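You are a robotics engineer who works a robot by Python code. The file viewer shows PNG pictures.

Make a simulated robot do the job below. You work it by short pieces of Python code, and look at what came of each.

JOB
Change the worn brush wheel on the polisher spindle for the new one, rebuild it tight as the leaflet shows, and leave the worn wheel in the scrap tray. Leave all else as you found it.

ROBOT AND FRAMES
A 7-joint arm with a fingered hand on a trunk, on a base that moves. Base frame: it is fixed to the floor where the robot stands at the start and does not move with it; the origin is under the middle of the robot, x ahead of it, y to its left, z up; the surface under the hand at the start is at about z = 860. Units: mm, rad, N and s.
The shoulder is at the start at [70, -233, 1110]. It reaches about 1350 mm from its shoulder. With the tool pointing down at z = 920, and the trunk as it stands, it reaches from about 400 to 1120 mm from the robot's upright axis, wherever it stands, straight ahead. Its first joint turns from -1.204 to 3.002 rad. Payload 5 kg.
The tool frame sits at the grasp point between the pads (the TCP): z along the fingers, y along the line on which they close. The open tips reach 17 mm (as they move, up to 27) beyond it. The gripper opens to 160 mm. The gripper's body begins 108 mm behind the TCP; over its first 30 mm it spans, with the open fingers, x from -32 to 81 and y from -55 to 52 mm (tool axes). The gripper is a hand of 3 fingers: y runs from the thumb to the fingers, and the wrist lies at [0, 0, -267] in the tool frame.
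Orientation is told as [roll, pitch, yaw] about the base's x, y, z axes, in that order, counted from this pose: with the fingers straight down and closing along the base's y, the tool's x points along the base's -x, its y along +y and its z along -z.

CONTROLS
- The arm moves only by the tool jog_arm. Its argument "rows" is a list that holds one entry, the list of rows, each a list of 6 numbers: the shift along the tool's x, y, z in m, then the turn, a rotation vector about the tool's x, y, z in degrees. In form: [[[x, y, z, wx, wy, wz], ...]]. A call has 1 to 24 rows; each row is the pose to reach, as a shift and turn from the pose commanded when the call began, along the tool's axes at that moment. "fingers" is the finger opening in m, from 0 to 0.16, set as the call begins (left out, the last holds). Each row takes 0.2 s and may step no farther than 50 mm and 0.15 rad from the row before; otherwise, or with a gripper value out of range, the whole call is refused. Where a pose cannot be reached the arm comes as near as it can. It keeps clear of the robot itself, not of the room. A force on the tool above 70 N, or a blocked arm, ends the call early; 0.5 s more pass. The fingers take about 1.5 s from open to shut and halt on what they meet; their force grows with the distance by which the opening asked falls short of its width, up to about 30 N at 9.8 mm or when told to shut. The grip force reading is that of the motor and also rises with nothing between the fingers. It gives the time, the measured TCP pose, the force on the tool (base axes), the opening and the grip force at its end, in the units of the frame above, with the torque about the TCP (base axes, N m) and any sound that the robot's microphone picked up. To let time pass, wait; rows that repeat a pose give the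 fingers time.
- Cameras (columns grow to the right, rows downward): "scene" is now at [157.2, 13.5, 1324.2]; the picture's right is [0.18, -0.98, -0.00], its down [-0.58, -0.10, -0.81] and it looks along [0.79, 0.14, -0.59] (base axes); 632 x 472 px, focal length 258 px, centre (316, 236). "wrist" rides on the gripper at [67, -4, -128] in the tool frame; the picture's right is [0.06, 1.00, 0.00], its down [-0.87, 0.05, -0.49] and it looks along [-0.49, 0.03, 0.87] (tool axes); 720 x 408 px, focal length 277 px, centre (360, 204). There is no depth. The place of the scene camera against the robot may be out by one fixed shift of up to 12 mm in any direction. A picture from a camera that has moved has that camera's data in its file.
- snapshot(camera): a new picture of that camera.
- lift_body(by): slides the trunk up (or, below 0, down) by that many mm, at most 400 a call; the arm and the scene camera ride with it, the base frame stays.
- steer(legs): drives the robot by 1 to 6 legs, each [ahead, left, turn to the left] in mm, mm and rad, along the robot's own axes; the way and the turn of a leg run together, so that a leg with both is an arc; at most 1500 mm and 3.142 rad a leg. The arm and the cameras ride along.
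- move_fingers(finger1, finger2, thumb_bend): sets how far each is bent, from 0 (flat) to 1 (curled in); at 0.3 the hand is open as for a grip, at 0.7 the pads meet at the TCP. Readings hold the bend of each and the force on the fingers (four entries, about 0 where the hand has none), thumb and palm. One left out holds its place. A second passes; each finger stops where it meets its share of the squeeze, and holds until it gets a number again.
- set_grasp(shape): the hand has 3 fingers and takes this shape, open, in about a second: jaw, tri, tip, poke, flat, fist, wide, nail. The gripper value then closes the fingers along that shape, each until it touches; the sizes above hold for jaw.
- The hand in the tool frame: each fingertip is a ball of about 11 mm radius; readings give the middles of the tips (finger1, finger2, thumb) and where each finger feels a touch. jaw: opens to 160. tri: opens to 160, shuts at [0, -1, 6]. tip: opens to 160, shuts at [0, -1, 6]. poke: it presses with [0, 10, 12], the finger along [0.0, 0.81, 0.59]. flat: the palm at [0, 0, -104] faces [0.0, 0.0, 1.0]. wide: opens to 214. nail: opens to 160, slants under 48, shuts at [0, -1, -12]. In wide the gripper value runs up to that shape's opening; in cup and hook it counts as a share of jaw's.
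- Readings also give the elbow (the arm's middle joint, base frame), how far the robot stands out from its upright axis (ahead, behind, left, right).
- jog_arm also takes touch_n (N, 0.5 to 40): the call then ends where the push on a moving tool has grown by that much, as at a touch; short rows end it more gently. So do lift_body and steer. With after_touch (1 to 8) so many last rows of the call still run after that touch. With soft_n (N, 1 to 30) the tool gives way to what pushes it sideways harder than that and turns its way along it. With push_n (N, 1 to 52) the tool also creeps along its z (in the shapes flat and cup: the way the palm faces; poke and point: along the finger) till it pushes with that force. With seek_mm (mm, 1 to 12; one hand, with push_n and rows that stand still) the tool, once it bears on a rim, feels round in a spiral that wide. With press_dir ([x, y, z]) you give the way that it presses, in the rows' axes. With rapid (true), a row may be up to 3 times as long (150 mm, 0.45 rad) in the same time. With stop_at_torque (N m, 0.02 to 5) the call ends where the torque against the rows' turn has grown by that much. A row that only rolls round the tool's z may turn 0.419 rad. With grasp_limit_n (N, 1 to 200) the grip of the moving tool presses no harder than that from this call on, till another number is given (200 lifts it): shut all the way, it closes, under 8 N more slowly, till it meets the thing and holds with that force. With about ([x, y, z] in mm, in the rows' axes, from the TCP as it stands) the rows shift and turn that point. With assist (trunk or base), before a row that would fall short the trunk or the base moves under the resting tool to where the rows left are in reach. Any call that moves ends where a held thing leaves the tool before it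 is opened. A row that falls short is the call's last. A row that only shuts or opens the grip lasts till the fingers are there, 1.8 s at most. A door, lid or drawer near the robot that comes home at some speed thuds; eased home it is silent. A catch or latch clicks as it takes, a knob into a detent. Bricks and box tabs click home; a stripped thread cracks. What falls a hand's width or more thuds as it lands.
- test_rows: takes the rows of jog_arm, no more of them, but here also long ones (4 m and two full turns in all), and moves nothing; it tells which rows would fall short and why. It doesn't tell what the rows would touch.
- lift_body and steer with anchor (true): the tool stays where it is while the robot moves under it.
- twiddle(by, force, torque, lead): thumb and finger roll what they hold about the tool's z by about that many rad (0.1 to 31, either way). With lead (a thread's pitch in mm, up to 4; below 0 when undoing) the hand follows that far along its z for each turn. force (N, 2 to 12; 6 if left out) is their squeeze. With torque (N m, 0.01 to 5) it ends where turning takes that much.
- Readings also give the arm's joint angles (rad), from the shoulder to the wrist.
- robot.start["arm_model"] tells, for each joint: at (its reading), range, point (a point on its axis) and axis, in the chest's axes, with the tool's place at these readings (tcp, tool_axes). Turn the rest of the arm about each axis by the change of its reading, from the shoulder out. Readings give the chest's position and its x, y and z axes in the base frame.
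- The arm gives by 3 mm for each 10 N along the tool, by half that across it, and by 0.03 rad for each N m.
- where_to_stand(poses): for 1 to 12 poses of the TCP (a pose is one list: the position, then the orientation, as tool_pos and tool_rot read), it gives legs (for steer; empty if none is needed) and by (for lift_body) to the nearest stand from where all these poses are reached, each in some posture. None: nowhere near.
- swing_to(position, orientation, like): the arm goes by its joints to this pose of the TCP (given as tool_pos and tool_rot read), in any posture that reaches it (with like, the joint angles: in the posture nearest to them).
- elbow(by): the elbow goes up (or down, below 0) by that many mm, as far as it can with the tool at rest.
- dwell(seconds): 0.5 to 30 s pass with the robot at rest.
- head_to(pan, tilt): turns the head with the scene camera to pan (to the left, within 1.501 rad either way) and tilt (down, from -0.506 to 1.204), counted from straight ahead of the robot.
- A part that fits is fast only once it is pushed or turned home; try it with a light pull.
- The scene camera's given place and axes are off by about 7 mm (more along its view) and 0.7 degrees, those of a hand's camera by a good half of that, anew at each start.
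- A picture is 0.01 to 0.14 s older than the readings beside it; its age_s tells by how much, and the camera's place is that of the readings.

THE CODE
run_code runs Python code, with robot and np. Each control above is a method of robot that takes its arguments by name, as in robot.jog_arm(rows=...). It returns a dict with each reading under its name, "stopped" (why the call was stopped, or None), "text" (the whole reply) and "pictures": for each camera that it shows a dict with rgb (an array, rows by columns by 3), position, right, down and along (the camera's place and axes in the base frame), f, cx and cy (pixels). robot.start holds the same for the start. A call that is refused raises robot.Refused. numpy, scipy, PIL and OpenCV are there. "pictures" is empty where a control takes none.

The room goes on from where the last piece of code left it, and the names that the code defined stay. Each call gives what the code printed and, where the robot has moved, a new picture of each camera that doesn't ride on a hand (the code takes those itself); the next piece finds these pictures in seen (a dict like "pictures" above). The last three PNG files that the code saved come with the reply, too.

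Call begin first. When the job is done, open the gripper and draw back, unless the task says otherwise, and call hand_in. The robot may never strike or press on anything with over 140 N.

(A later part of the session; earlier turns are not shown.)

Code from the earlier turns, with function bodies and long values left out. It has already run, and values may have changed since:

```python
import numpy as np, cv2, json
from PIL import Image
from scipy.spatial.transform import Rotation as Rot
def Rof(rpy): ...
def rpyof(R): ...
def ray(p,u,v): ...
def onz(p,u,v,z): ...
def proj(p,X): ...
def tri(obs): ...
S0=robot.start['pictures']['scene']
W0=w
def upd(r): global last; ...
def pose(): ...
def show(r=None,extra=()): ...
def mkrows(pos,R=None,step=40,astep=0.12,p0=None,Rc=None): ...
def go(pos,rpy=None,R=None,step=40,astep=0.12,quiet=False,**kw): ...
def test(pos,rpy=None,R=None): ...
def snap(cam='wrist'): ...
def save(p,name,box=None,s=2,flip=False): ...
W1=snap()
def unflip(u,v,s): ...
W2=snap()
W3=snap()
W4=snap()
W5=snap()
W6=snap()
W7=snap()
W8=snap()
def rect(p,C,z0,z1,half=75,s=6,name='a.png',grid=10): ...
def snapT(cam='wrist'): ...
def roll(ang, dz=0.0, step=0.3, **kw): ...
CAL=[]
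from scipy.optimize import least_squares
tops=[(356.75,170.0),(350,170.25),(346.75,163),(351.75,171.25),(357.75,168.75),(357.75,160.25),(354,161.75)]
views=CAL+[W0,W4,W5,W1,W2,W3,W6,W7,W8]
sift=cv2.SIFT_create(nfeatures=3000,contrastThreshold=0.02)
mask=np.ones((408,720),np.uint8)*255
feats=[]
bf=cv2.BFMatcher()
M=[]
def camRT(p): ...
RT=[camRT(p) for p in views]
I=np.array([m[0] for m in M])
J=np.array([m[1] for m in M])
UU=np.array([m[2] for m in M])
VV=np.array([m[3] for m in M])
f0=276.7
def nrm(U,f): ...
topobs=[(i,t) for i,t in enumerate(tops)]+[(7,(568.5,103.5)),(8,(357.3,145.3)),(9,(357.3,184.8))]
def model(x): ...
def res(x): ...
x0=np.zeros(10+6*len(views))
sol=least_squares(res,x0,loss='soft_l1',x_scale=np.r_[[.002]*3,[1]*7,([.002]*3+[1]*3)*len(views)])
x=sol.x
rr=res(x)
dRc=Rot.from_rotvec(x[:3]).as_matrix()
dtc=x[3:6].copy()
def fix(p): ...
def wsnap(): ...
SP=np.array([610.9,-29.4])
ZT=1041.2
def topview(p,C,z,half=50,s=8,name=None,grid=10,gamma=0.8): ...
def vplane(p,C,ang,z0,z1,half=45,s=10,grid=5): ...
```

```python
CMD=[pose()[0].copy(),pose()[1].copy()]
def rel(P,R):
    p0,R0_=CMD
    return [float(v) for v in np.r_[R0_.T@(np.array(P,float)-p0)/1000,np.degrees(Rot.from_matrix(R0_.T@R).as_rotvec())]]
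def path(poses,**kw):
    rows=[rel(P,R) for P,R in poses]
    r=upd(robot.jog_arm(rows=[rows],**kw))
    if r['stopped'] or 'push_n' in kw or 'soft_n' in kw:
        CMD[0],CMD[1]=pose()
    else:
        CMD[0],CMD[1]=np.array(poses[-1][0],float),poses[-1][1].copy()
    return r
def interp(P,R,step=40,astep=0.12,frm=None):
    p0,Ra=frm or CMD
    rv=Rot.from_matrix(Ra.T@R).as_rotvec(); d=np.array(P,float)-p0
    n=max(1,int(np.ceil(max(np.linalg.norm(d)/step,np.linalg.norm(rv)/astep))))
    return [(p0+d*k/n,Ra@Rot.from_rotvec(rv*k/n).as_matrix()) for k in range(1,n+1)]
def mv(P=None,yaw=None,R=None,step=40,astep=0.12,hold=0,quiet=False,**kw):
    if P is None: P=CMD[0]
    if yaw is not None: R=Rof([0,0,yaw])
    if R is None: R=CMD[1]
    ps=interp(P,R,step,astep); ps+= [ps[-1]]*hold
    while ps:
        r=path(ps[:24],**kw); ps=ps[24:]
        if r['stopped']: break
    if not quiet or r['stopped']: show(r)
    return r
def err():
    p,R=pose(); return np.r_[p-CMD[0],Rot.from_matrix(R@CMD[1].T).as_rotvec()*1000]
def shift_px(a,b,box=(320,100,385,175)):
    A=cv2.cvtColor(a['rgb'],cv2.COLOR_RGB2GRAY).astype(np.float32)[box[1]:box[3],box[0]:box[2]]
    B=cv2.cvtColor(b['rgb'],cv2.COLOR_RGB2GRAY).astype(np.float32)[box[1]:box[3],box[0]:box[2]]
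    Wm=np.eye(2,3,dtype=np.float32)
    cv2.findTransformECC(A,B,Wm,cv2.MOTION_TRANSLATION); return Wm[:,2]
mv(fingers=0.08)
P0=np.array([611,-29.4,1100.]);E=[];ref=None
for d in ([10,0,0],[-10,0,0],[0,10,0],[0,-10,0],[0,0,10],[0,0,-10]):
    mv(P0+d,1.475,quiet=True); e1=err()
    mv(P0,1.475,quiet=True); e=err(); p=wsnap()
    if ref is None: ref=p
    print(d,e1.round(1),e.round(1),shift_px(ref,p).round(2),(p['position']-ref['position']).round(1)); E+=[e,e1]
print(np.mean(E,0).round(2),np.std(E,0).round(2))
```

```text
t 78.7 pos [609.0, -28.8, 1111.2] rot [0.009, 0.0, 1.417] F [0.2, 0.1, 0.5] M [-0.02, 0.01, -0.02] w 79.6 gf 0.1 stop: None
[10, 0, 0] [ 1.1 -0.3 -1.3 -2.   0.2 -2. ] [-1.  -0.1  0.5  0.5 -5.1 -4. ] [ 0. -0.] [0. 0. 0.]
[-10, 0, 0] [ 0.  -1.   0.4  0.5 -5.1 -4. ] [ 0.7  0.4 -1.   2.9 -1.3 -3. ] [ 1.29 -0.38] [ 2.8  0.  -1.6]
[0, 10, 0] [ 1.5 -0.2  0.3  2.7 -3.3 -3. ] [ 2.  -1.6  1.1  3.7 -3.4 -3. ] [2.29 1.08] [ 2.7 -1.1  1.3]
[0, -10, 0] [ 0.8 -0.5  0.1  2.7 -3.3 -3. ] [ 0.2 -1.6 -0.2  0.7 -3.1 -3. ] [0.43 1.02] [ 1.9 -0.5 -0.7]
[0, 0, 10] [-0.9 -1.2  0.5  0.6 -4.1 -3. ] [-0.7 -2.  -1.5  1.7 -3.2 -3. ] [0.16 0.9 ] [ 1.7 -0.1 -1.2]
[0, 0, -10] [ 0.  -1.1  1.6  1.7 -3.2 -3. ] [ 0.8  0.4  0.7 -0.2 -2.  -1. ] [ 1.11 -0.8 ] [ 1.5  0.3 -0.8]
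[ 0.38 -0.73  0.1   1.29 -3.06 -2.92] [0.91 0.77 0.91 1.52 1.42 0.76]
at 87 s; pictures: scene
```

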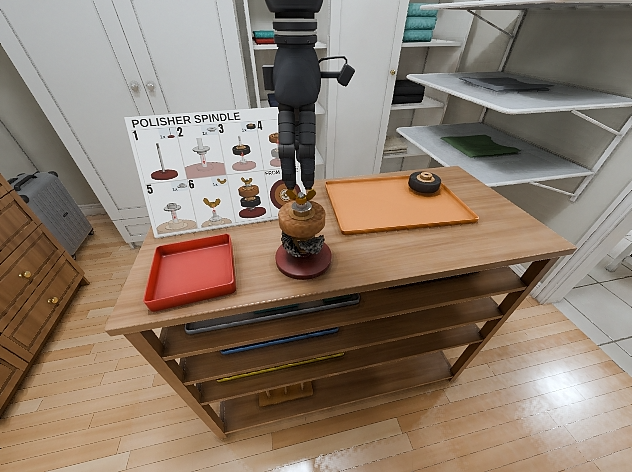

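```python
CMD[0]=CMD[0]+np.array([0.4,-0.7,0.1]); CMD[1]=Rot.from_rotvec(np.array([1.3,-3,-2.9])/1000).as_matrix()@CMD[1]
def at(C,z,yaw,off=(0,2.5)):
    R=Rof([0,0,yaw]); return np.array([C[0],C[1],z])-R@np.array([off[0],off[1],0.]),R
def mvat(C,z,yaw,off=(0,2.5),**kw):
    P,R=at(C,z,yaw,off); return mv(P,R=R,**kw)
def F(n=0.6):
    r=upd(robot.dwell(seconds=n)); return np.array(r['force']),np.array(r['moment'])
mvat(SP,1065,1.475,step=20,fingers=0.05)
r=mvat(SP,1037,1.475,step=8,touch_n=4)
print(r['text'])
p=wsnap(); save(p,'a.png',box=(240,100,480,300),s=5)
print(proj(p,[SP[0],SP[1],ZT]))
```

```text
t 87.8 pos [613.6, -29.9, 1064.2] rot [0.0, 0.005, 1.477] F [0.5, 0.0, 0.0] M [0.02, -0.01, -0.01] w 50.3 gf 0.0 stop: None
t 89.3 pos [614.3, -29.6, 1036.4] rot [0.0, 0.005, 1.477] F [-0.2, -0.4, 0.0] M [0.01, 0.0, 0.01] w 50.1 gf 0.0 stop: None
t: 89.3
tool_pos: [614.3, -29.6, 1036.4]
tool_rot: [0.0, 0.005, 1.477]
force: [-0.2, -0.4, 0.0]
moment: [0.01, 0.0, 0.01]
grip_width: 50.1
grip_force: 0.0
shape: jaw
bend: [0.58, 0.58, 0.57]
finger forces: [0.1, 0.0, 0.1, 0.1, 0.1, 0.1]
fingertips: [[14.8, 35.1, 6.6], [-14.9, 35.8, 6.0], [-0.1, -36.3, 4.2]]
joint angles: [2.505, 0.358, -2.121, 2.054, -1.018, 0.682, 0.168]
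elbow: [407.1, -401.2, 1531.3]
joints allow a turn about the tool's z of: [2.793, -3.316]
trunk travel left (down, up): [-500.0, 440.0]
robot x, y, heading: [1.0, -2.0, 0.0]
stands out: [700.0, 280.0, 280.0, 494.0]
chest position: [3.5, -2.0, 1111.1]
chest axes: [[1.0, 0.0, -0.0038], [0.0, 1.0, 0.0026], [0.0038, -0.0026, 1.0]]
head pan, tilt: [-0.099, 0.7]
[356.84063244 204.03119097]
at 89 s; pictures: scene, a.png
```

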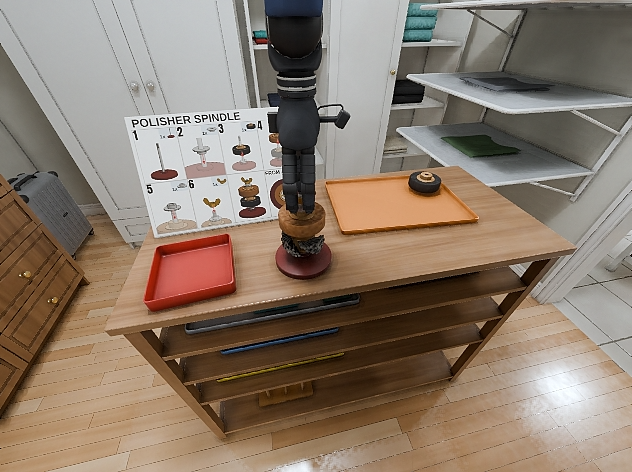

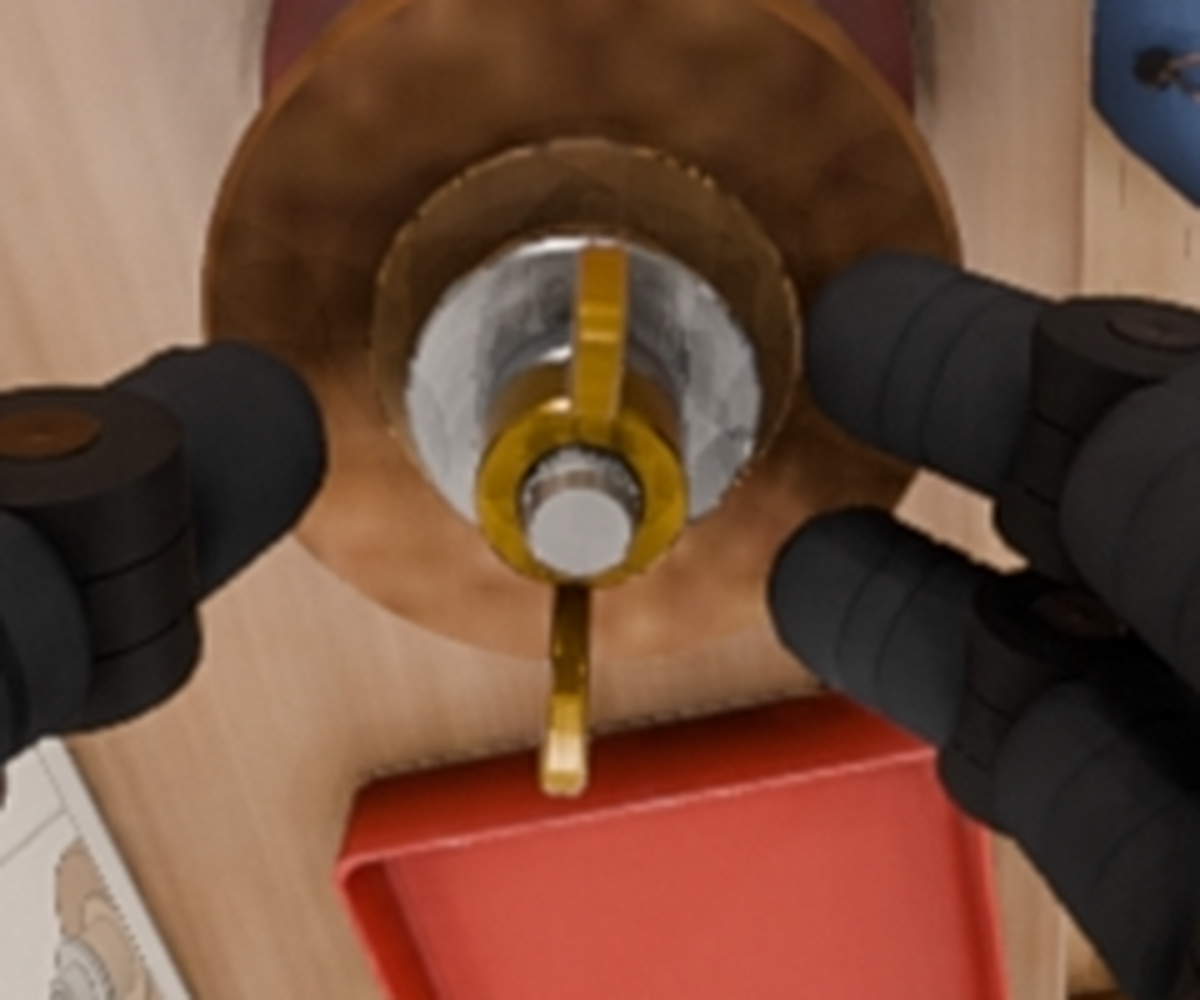

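```python
REF0=p
r=mv(fingers=0.0,grasp_limit_n=10,hold=3)
print(r['text'])
print(F())
p=wsnap(); save(p,'a.png',box=(240,100,480,300),s=5)
```

```text
t 92.2 pos [614.3, -29.6, 1036.4] rot [0.0, 0.003, 1.477] F [-0.1, 0.3, 0.2] M [0.0, 0.02, 0.03] w 13.6 gf 8.5 stop: None
t: 92.2
tool_pos: [614.3, -29.6, 1036.4]
tool_rot: [0.0, 0.003, 1.477]
force: [-0.1, 0.3, 0.2]
mean force: [-0.37, 0.04, 0.21]
moment: [0.0, 0.02, 0.03]
grip_width: 13.6
grip_force: 8.5
shape: jaw
bend: [0.68, 0.67, 0.66]
finger forces: [3.3, 3.2, 0.1, 0.0, 6.4, 0.0]
fingertips: [[15.2, 14.0, 6.6], [-15.1, 17.2, 6.4], [0.5, -19.3, 4.2]]
touch: [[8.7, 8.5, 5.8], [-9.1, 9.9, 6.4], [-0.4, -9.3, 4.1]]
joint angles: [2.505, 0.36, -2.121, 2.056, -1.018, 0.682, 0.168]
elbow: [407.1, -401.2, 1531.3]
joints allow a turn about the tool's z of: [2.793, -3.316]
trunk travel left (down, up): [-500.0, 440.0]
robot x, y, heading: [1.0, -2.0, 0.0]
stands out: [689.0, 280.0, 280.0, 494.0]
chest position: [3.5, -2.1, 1111.1]
chest axes: [[1.0, 0.0, -0.0037], [0.0, 1.0, 0.0027], [0.0037, -0.0027, 1.0]]
head pan, tilt: [-0.099, 0.7]
(array([ 0.2, -0.4, -0.2]), array([ 0.01,  0.  , -0.01]))
at 93 s; pictures: scene, a.png
```

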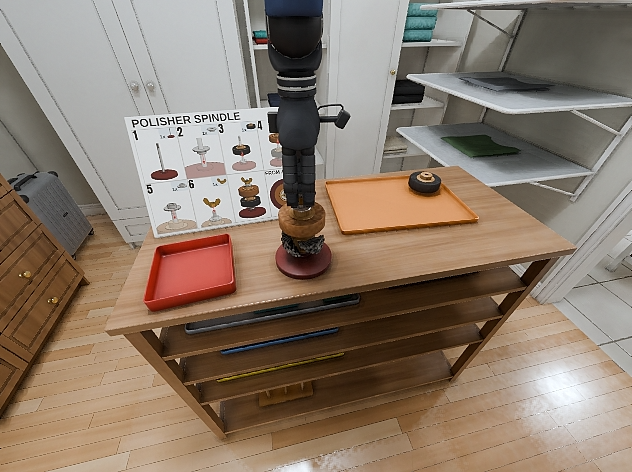

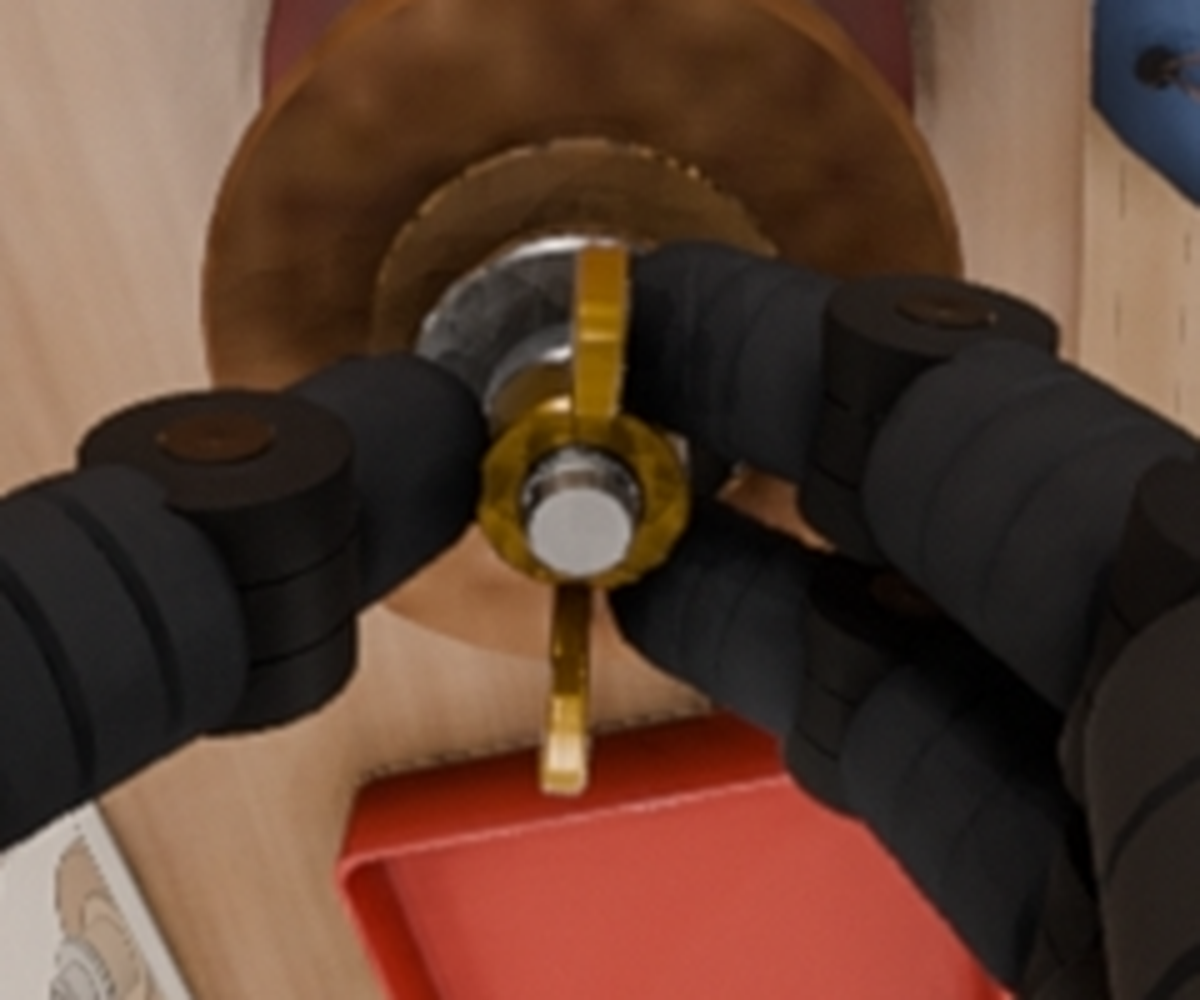

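```python
r=mv(fingers=0.0,grasp_limit_n=25,hold=3); print(r['finger forces'],r['fingertips'])
S1=snap('scene')
yaw=1.475
for k in range(8):
    yaw+=0.06
    r=mvat(SP,1037,yaw,quiet=True,hold=2)
    print(round(yaw,3),r['tool_rot'][2],r.get('mean force'),r['moment'],r['finger forces'],r['grip_width'],[l for l in r['text'].split('\n') if 'sound' in l or 'hear' in l])
    if abs(r['moment'][2])>0.8 or r['stopped']: break
p=wsnap(); save(p,'a.png',box=(240,100,480,300),s=5)
S2=snap('scene'); 
Image.fromarray(np.hstack([cv2.resize(q['rgb'][170:290,255:355],None,fx=7,fy=7,interpolation=cv2.INTER_CUBIC) for q in (S1,S2)])).save('b.png')
```

```text
t 94.5 pos [614.2, -29.7, 1036.4] rot [0.0, 0.003, 1.475] F [3.0, -0.7, -0.1] M [0.01, 0.01, -0.07] w 12.3 gf 24.7 stop: None
[10.3, 11.8, 0.1, 0.0, 23.4, 0.1] [[15.4, 12.6, 6.2], [-14.0, 14.5, 6.4], [0.1, -18.4, 3.9]]
1.535 1.531 [3.33, 0.88, -0.17] [0.03, 0.0, -0.17] [11.4, 13.1, 0.0, 0.0, 24.4, 0.0] 12.0 []
1.595 1.587 [2.4, 1.25, 0.3] [0.06, 0.02, -0.19] [12.4, 13.1, 0.0, 0.0, 24.2, 0.0] 11.6 []
1.655 1.651 [-0.04, 2.82, -0.13] [-0.01, 0.0, -0.22] [13.6, 12.9, 0.0, 0.0, 22.0, 0.0] 11.5 []
1.715 1.71 [-0.58, 4.48, 0.19] [0.0, 0.03, -0.34] [14.9, 12.3, 0.1, 0.0, 22.6, 0.0] 11.5 []
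1.775 1.767 [-0.28, 4.78, 0.2] [-0.03, 0.04, -0.39] [14.9, 12.6, 0.2, 0.0, 23.0, 0.1] 11.5 []
1.835 1.829 [-0.3, 6.04, -0.28] [0.02, -0.02, -0.32] [15.1, 12.5, 0.0, 0.0, 23.1, 0.0] 11.5 []
1.895 1.892 [0.66, 5.6, 0.25] [-0.01, -0.01, -0.28] [13.7, 12.0, 0.0, 0.0, 23.4, 0.1] 11.5 []
1.955 1.948 [0.9, 5.39, -1.27] [0.02, 0.01, -0.24] [12.7, 11.5, 0.0, 0.0, 23.0, 0.0] 11.4 []
at 100 s; pictures: scene, a.png, b.png
```

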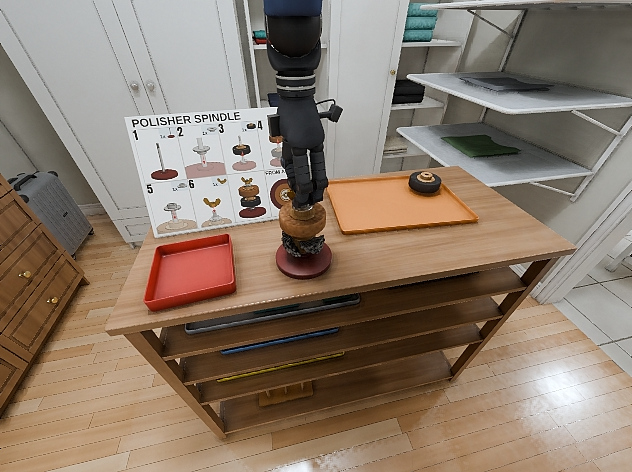

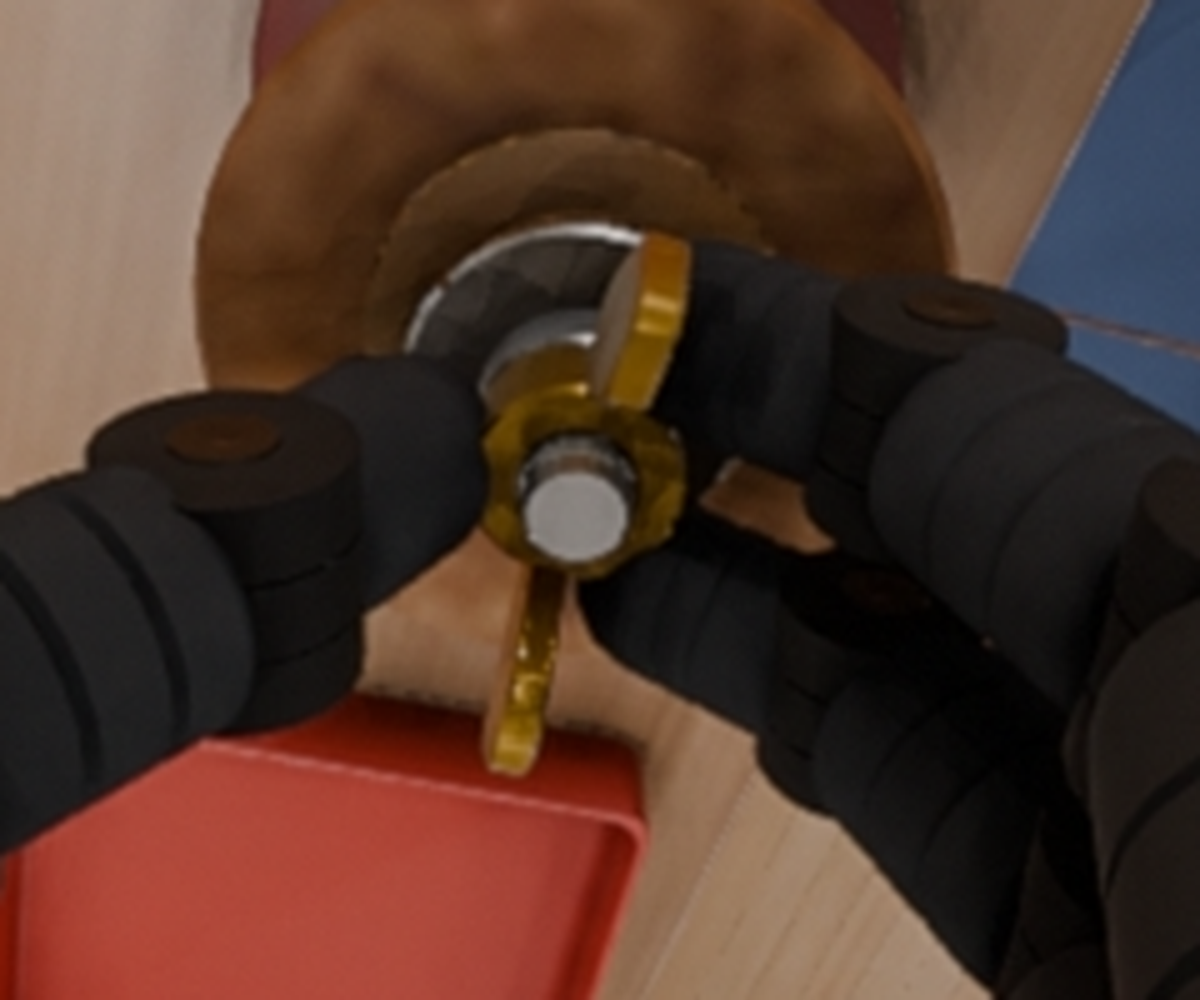

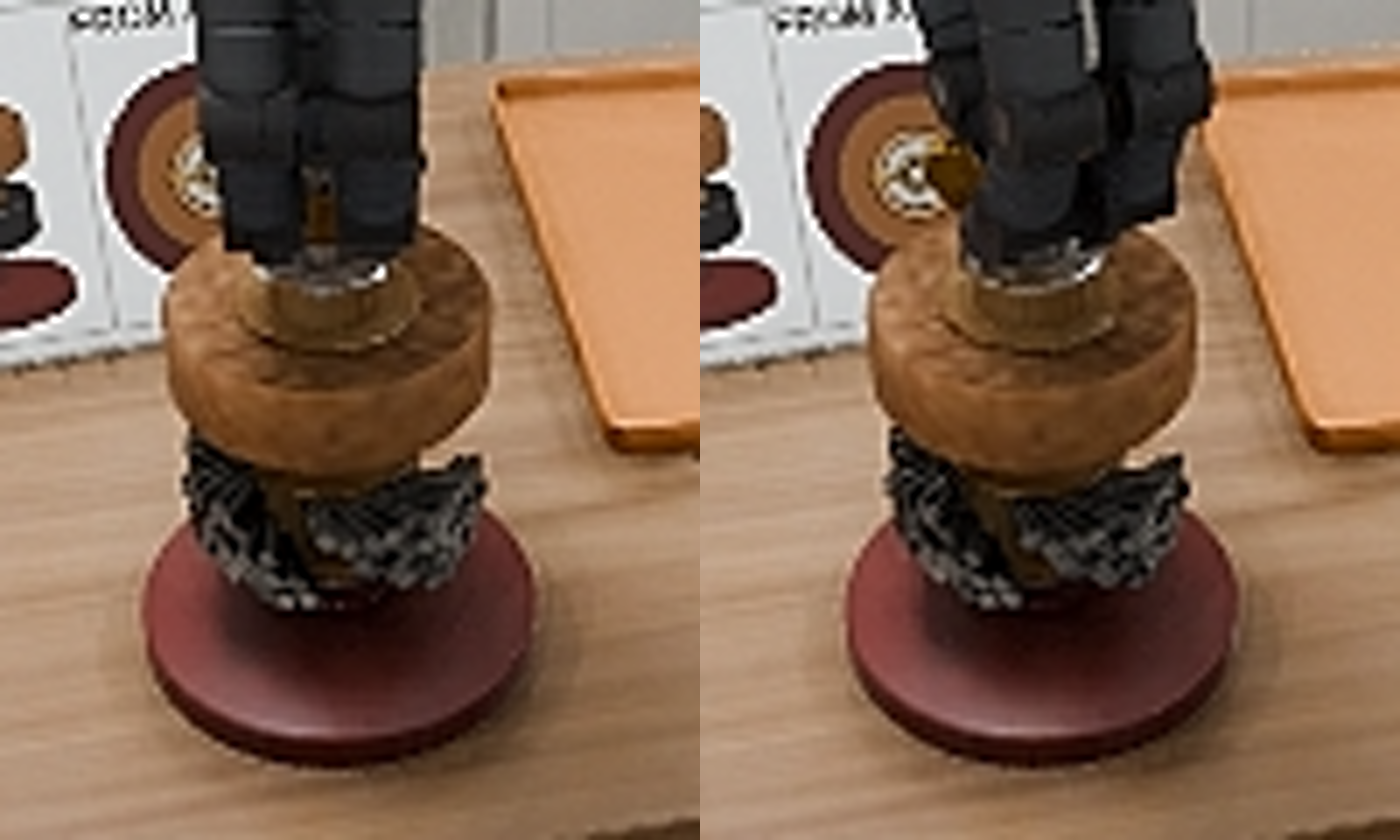

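```python
C=SP+np.array([0,0.5]); z=1037
while yaw<3.15:
    yaw+=0.15; z+=0.05
    r=mvat(C,z,yaw,quiet=True,hold=2,astep=0.16)
    print(round(yaw,3),r['tool_rot'][2],r.get('mean force'),r['moment'],r['finger forces'],r['grip_width'])
    if abs(r['moment'][2])>0.8 or r['stopped']: break
    f=np.array(r['mean force']); C=C+np.clip(f[:2]*0.06,-.4,.4)
print(C)
mv(fingers=0.075,hold=2)
p=wsnap(); save(p,'a.png',box=(240,100,480,300),s=5)
topview(p,SP,1050,40,name='b.png')
```

```text
2.105 2.104 [0.91, 5.36, 0.41] [-0.04, 0.03, -0.05] [12.8, 9.4, 0.1, 0.0, 23.8, 0.0] 11.2
2.255 2.254 [0.48, 4.79, -0.18] [-0.02, 0.01, -0.06] [12.7, 9.4, 0.0, 0.1, 23.6, 0.1] 11.2
2.405 2.406 [-0.97, 1.77, -0.19] [-0.01, 0.02, -0.02] [14.7, 9.4, 0.0, 0.1, 22.6, 0.0] 11.9
2.555 2.558 [-0.88, 4.49, -0.72] [-0.01, -0.02, -0.04] [14.1, 9.3, 0.0, 0.1, 24.3, 0.0] 11.9
2.705 2.702 [-0.63, 4.97, -0.03] [-0.01, 0.01, -0.06] [13.8, 9.0, 0.1, 0.0, 24.5, 0.0] 11.9
2.855 2.857 [1.52, 1.49, 0.57] [-0.03, 0.0, -0.05] [13.5, 6.3, 0.1, 0.0, 18.5, 0.1] 11.9
3.005 3.003 [-1.49, 0.15, 0.42] [-0.03, 0.03, -0.07] [13.3, 7.5, 0.0, 0.0, 17.5, 0.0] 11.9
3.155 -3.126 [-2.13, 0.71, 0.07] [-0.04, 0.04, -0.06] [13.3, 8.1, 0.0, 0.0, 18.6, 0.0] 12.0
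[610.7086 -27.4762]
t 109.4 pos [611.2, -25.6, 1038.2] rot [0.005, 0.004, -3.126] F [1.5, -0.4, 0.2] M [0.0, 0.04, 0.02] w 74.6 gf 0.0 stop: None
at 109 s; pictures: scene, a.png, b.png
```

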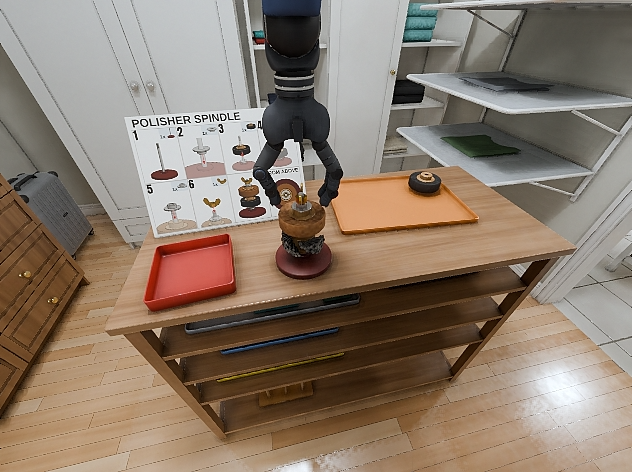

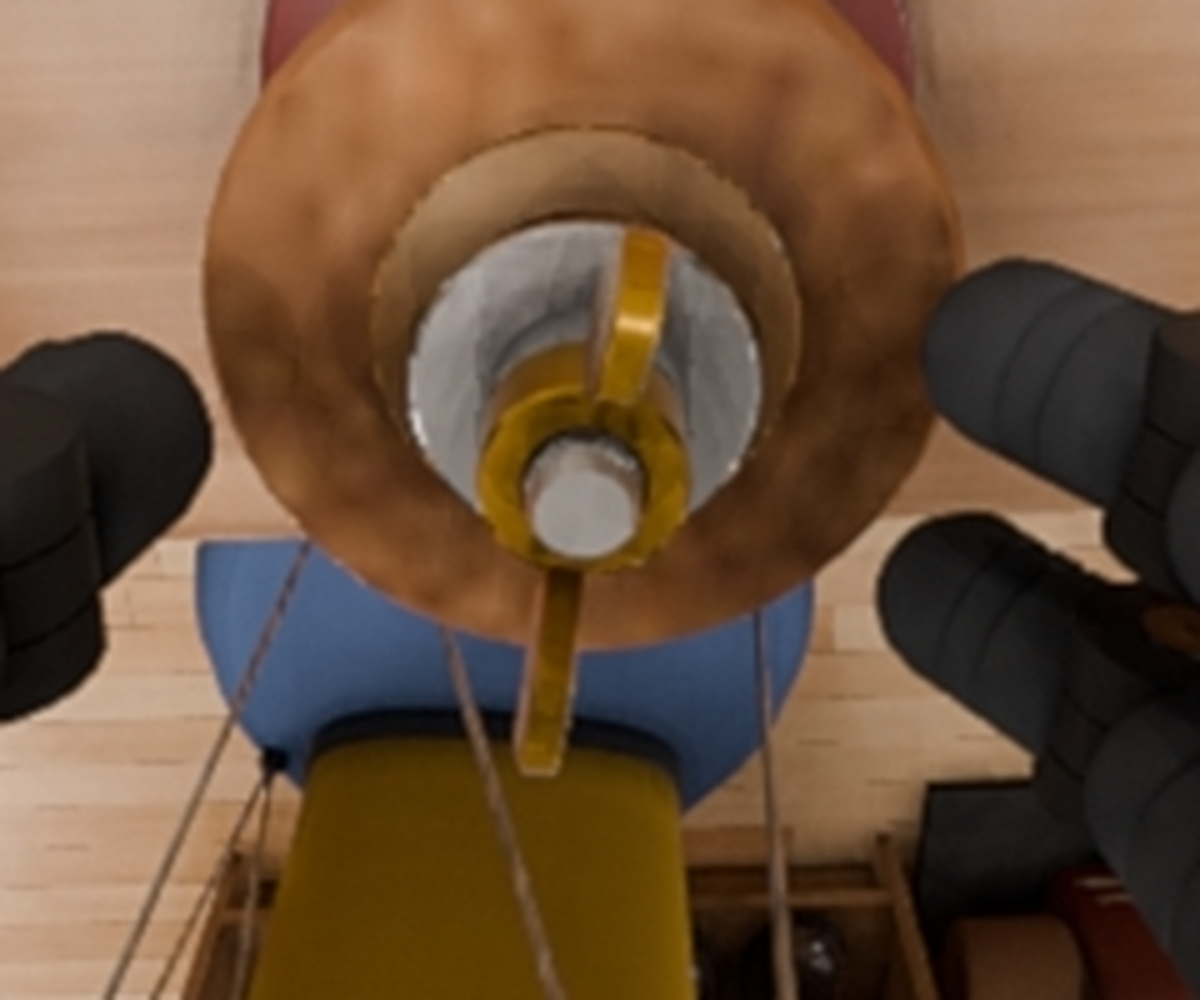

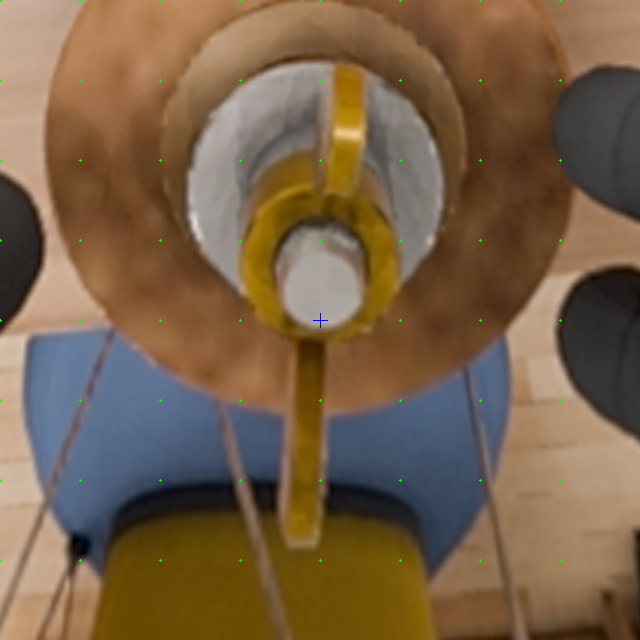

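```python
def sounds(r): return [l for l in r['text'].split('\n') if any(k in l.lower() for k in('sound','hear','click','thud','crack'))]
def arc(C,y0,y1,z0,z1,off=(0,2.5),astep=0.14,hold=0,**kw):
    n=max(1,int(np.ceil(abs(y1-y0)/astep)))
    ps=[at(C,z0+(z1-z0)*k/n,y0+(y1-y0)*k/n,off) for k in range(1,n+1)]
    ps+=[ps[-1]]*hold
    # keep each call's turn under pi so that the rotation vector is unambiguous
    m=min(24,int(2.9/ (abs(y1-y0)/n+1e-9)))
    while ps:
        r=path(ps[:m],**kw); ps=ps[m:]
        if sounds(r): print(sounds(r))
        if r['stopped']: print('STOP',r['stopped']); break
    return r
def gold(p):
    hsv=cv2.cvtColor(p['rgb'],cv2.COLOR_RGB2HSV); return hsv
C=SP+np.array([0,0.8]); z=1037.5
NUT=[]; turns=(3.045-1.475)
def backswing(y0,y1,z):
    ym=(y0+y1)/2
    arc(C,y0,ym,z,z,astep=0.14)
    p=wsnap()
    arc(C,ym,y1,z,z,astep=0.14)
    return p
ycur=3.155
for k in range(2):
    p=backswing(ycur,-0.096,z); NUT.append((turns,p))
    r=mv(fingers=0.0,grasp_limit_n=12,hold=2,quiet=True); print('grip',r['grip_width'],r['mean force'],r['finger forces'],r.get('touch'))
    r=arc(C,-0.096,3.08,z,z+1,hold=2); z+=1; ycur=3.08; turns+=np.pi
    print('end',r.get('mean force'),r['moment'],r['finger forces'],r.get('touch'))
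    mv(fingers=0.075,quiet=True)
p=backswing(ycur,-0.096,z); NUT.append((turns,p)); ycur=-0.096
Image.fromarray(np.vstack([vplane(p,SP,3.045,1010,1065,half=40,s=8) for t,p in NUT])).save('a.png')
```

```text
grip 10.5 [-0.09, -0.6, 0.18] [5.3, 4.7, 0.1, 0.0, 12.9, 0.0] [[9.5, 11.6, 6.2], [-9.3, 12.3, 5.8], [-1.1, -7.1, 5.0]]
end [3.31, 6.56, -0.09] [0.04, -0.04, -0.01] [6.8, 4.4, 0.1, 0.0, 14.5, 0.0] [[9.7, 9.9, 6.2], [-8.9, 11.5, 5.9], [1.4, -7.9, 4.8]]
grip 11.7 [-0.23, -0.21, 0.02] [5.8, 3.9, 0.1, 0.1, 11.9, 0.0] [[10.0, 10.1, 5.9], [-9.6, 10.3, 5.2], [1.5, -7.4, 4.9]]
end [1.53, 5.47, -2.03] [0.06, -0.01, -0.05] [6.6, 4.9, 0.0, 0.0, 13.5, 0.1] [[9.9, 9.5, 6.2], [-8.3, 9.5, 5.7], [0.5, -9.2, 4.3]]
at 148 s; pictures: scene, a.png
```

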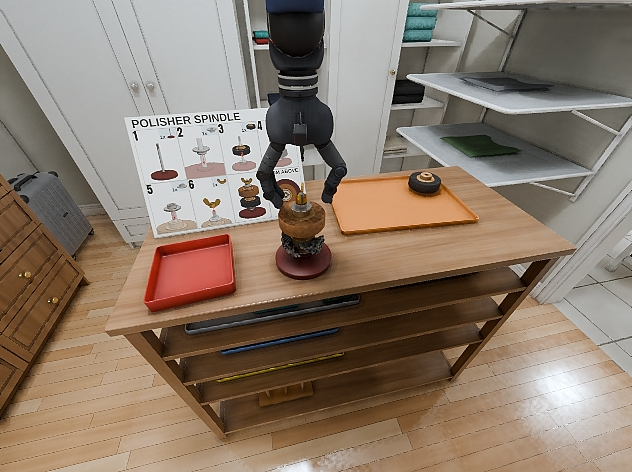

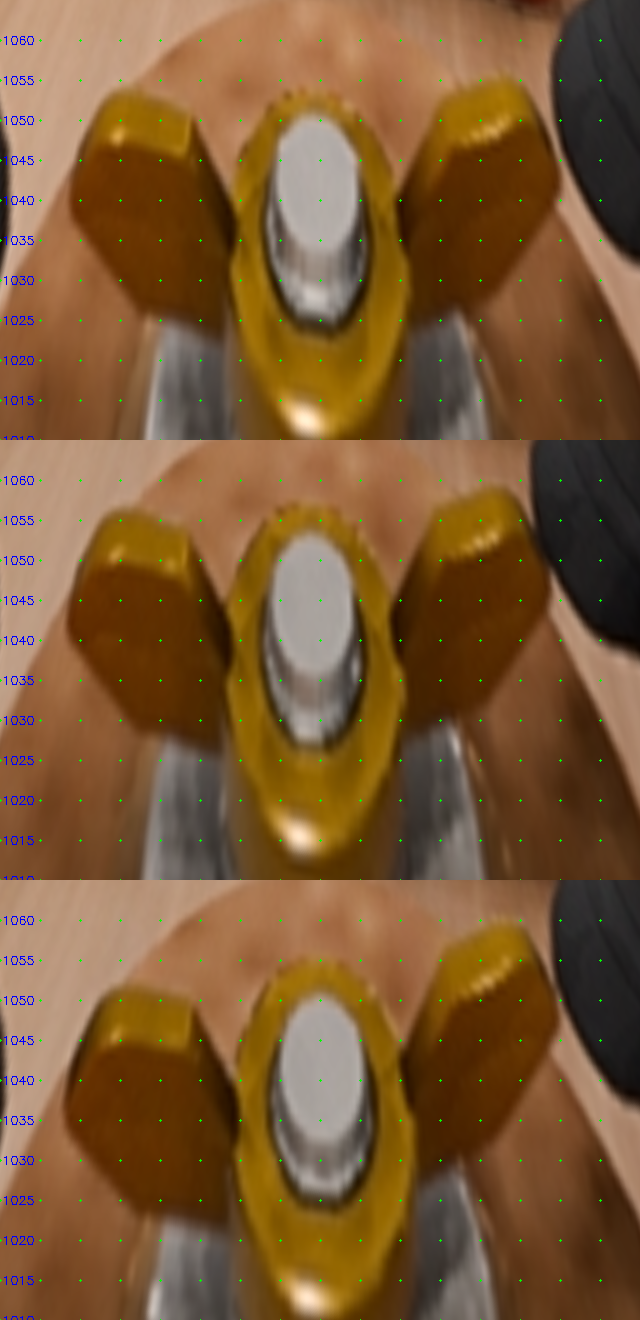

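```python
C=SP+np.array([0.3,1.8]); RISE=0.875; nstroke=2
def unscrew_stroke():
    global z,C,turns,nstroke,ycur
    r=mv(fingers=0.0,grasp_limit_n=12,hold=2,quiet=True); w0=r['grip_width']; t0=r.get('touch')
    if not(8<w0<16): print('odd grip',r['text']); return 'odd'
    r=arc(C,-0.096,3.045,z,z+RISE,hold=2); z+=RISE; ycur=3.045; turns+=np.pi; nstroke+=1
    if r['stopped']: return 'stop'
    f=np.array(r['mean force']); m=r['moment'][2]
    r=mvat(C,z+1.8,3.045,hold=2,quiet=True); f2=np.array(r['mean force'])
    print(nstroke,'z',round(z,1),'w',w0,r['grip_width'],'F',f,'Mz',m,'pull',f2[2],'C',C.round(1))
    if f2[2]>-1.5: return 'free?'
    mvat(C,z,3.045,quiet=True)
    C=C+np.clip(f[:2]*0.08,-.4,.4)
    mv(fingers=0.078,quiet=True)
    p=backswing(ycur,-0.096,z); NUT.append((turns,p)); ycur=-0.096
    return None
mvat(C,z,-0.096,quiet=True)
for k in range(6):
    s=unscrew_stroke()
    if s: print(s); break
Image.fromarray(np.vstack([np.hstack([vplane(p,SP,3.045,1015,1075,half=40,s=6) for t,p in NUT[-6:][i:i+3]]) for i in (0,3)])).save('a.png')
```

```text
3 z 1040.4 w 14.7 12.6 F [-1.09 -1.24 -1.06] Mz -0.03 pull -2.34 C [611.2 -27.6]
4 z 1041.2 w 13.5 11.3 F [-2.19  0.93 -0.42] Mz -0.04 pull -4.24 C [611.1 -27.7]
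5 z 1042.1 w 11.2 10.8 F [-2.21  1.6   0.34] Mz -0.05 pull -3.84 C [610.9 -27.6]
6 z 1043.0 w 13.7 11.6 F [-1.1  -0.3   0.34] Mz -0.02 pull -3.8 C [610.8 -27.5]
7 z 1043.9 w 11.2 9.1 F [3.45 0.04 0.33] Mz -0.02 pull -2.05 C [610.7 -27.5]
8 z 1044.8 w 10.4 10.2 F [-1.98  1.33 -0.31] Mz 0.0 pull -0.47 C [610.9 -27.5]
free?
at 245 s; pictures: scene, a.png
```

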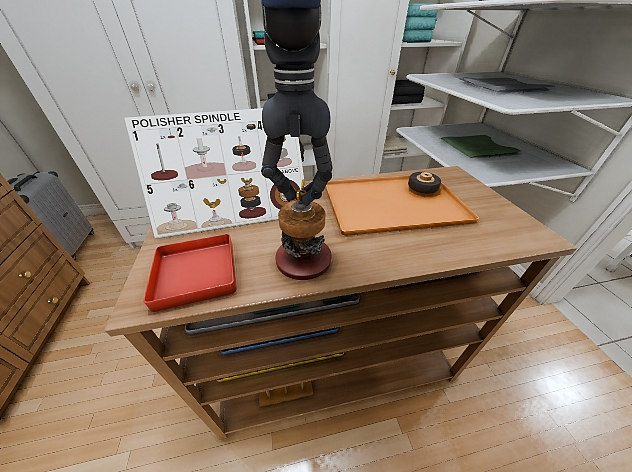

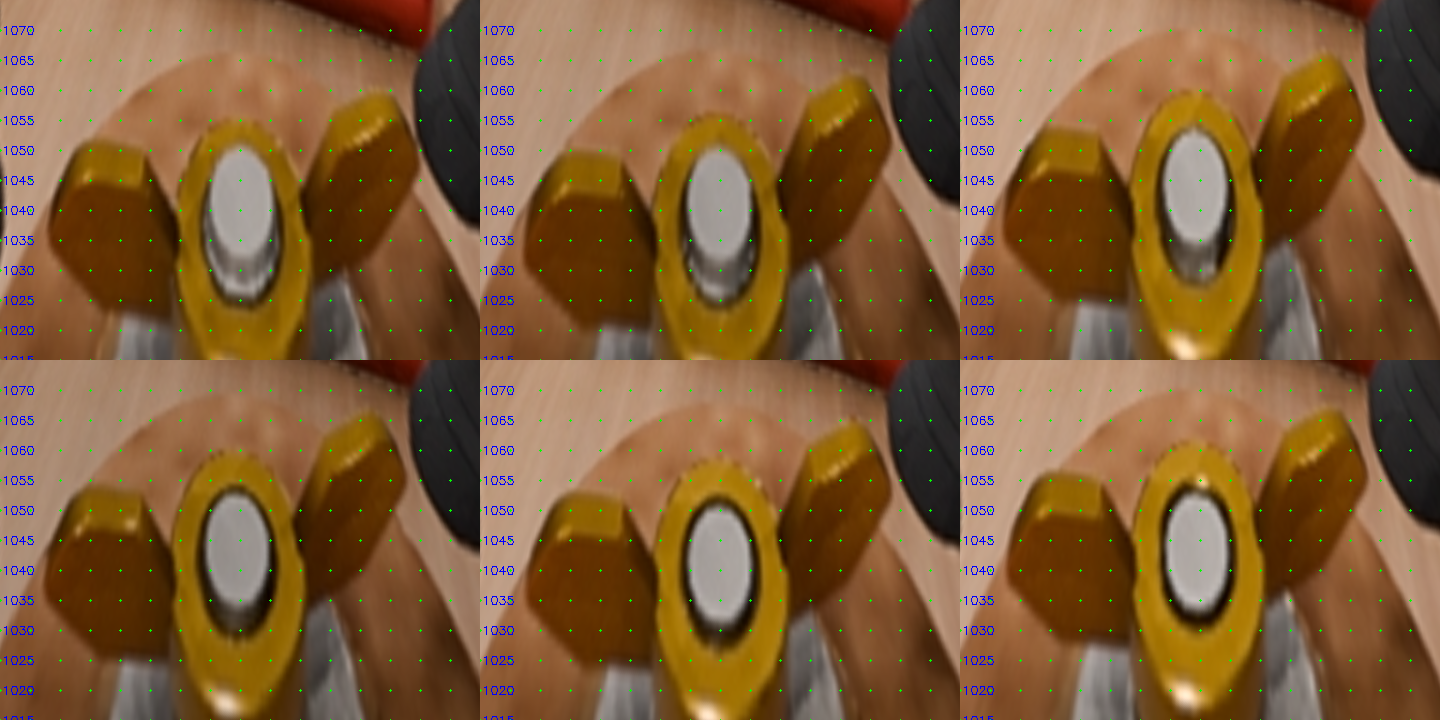

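```python
for dz in (2.8,3.8):
    r=mvat(C,z+dz,3.045,hold=2,quiet=True); print(dz,r['mean force'],r['tool_pos'],r['touch'])
    if r['mean force'][2]<-3: break
p=wsnap(); save(p,'a.png',box=(240,100,480,300),s=5)
```

```text
2.8 [-1.46, 1.55, -0.92] [611.0, -26.8, 1046.2] [[9.8, 10.3, 5.6], [-9.2, 8.8, 6.0], [1.2, -9.4, 5.8]]
3.8 [-1.49, 1.39, -1.54] [611.4, -26.2, 1047.1] [[9.5, 10.2, 5.3], [-9.1, 9.0, 6.7], [0.9, -9.2, 4.5]]
at 246 s; pictures: scene, a.png
```

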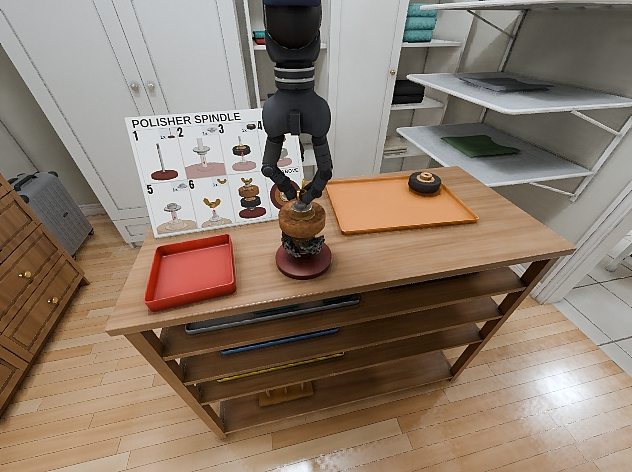

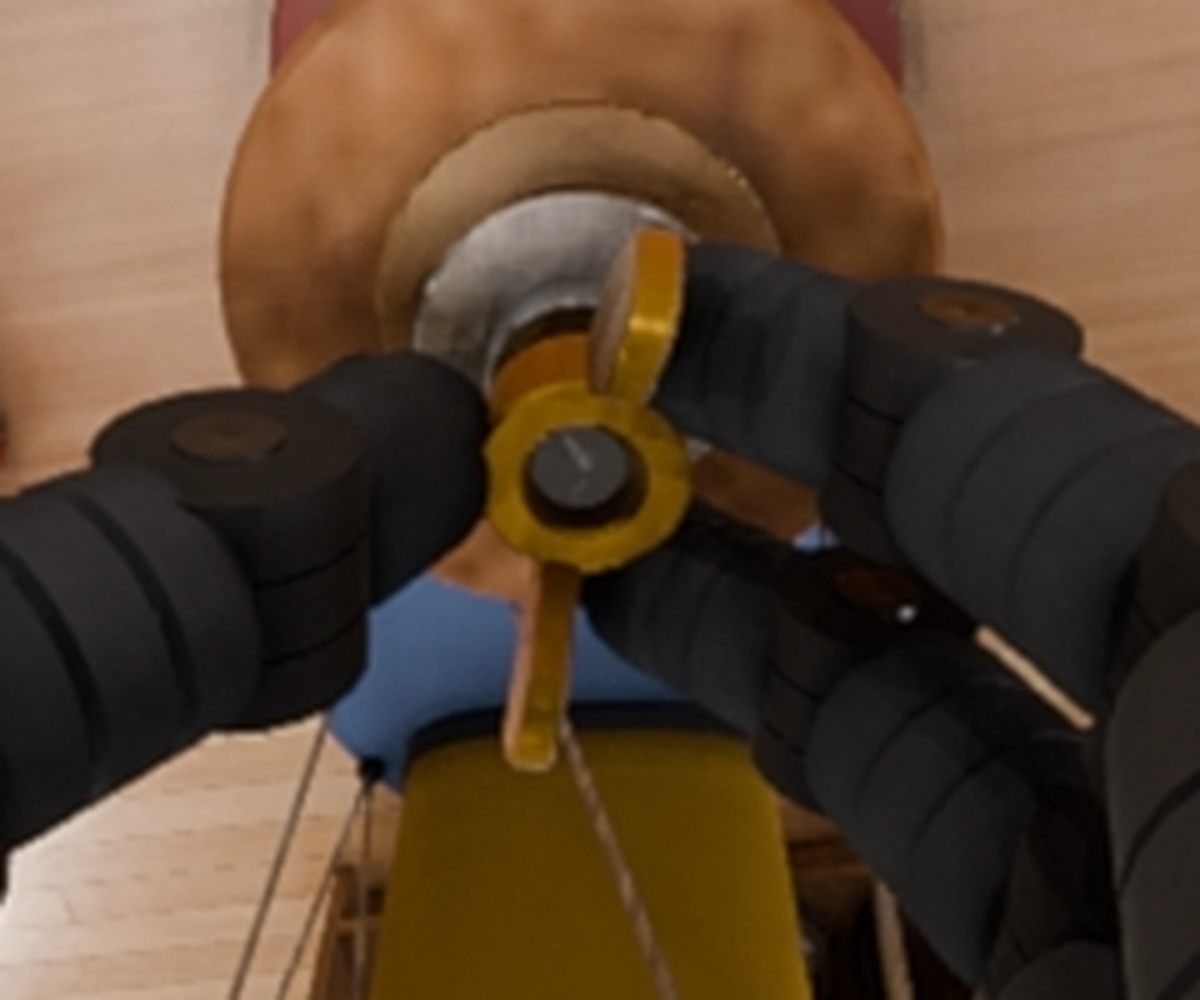

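```python
pa=p
r=mvat(C,z+5.8,3.045,hold=2,quiet=True); print(r['mean force'],r['tool_pos'],r['touch'],r['grip_width'])
pb=wsnap()
Image.fromarray(np.hstack([cv2.resize(q['rgb'][135:265,315:400],None,fx=8,fy=8,interpolation=cv2.INTER_CUBIC) for q in (pa,pb)])).save('a.png')
```

```text
[-1.1, 0.75, -1.21] [611.8, -26.7, 1049.3] [[9.1, 9.8, 5.1], [-7.9, 8.4, 6.4], [1.7, -9.3, 6.0]] 11.0
at 247 s; pictures: scene, a.png
```

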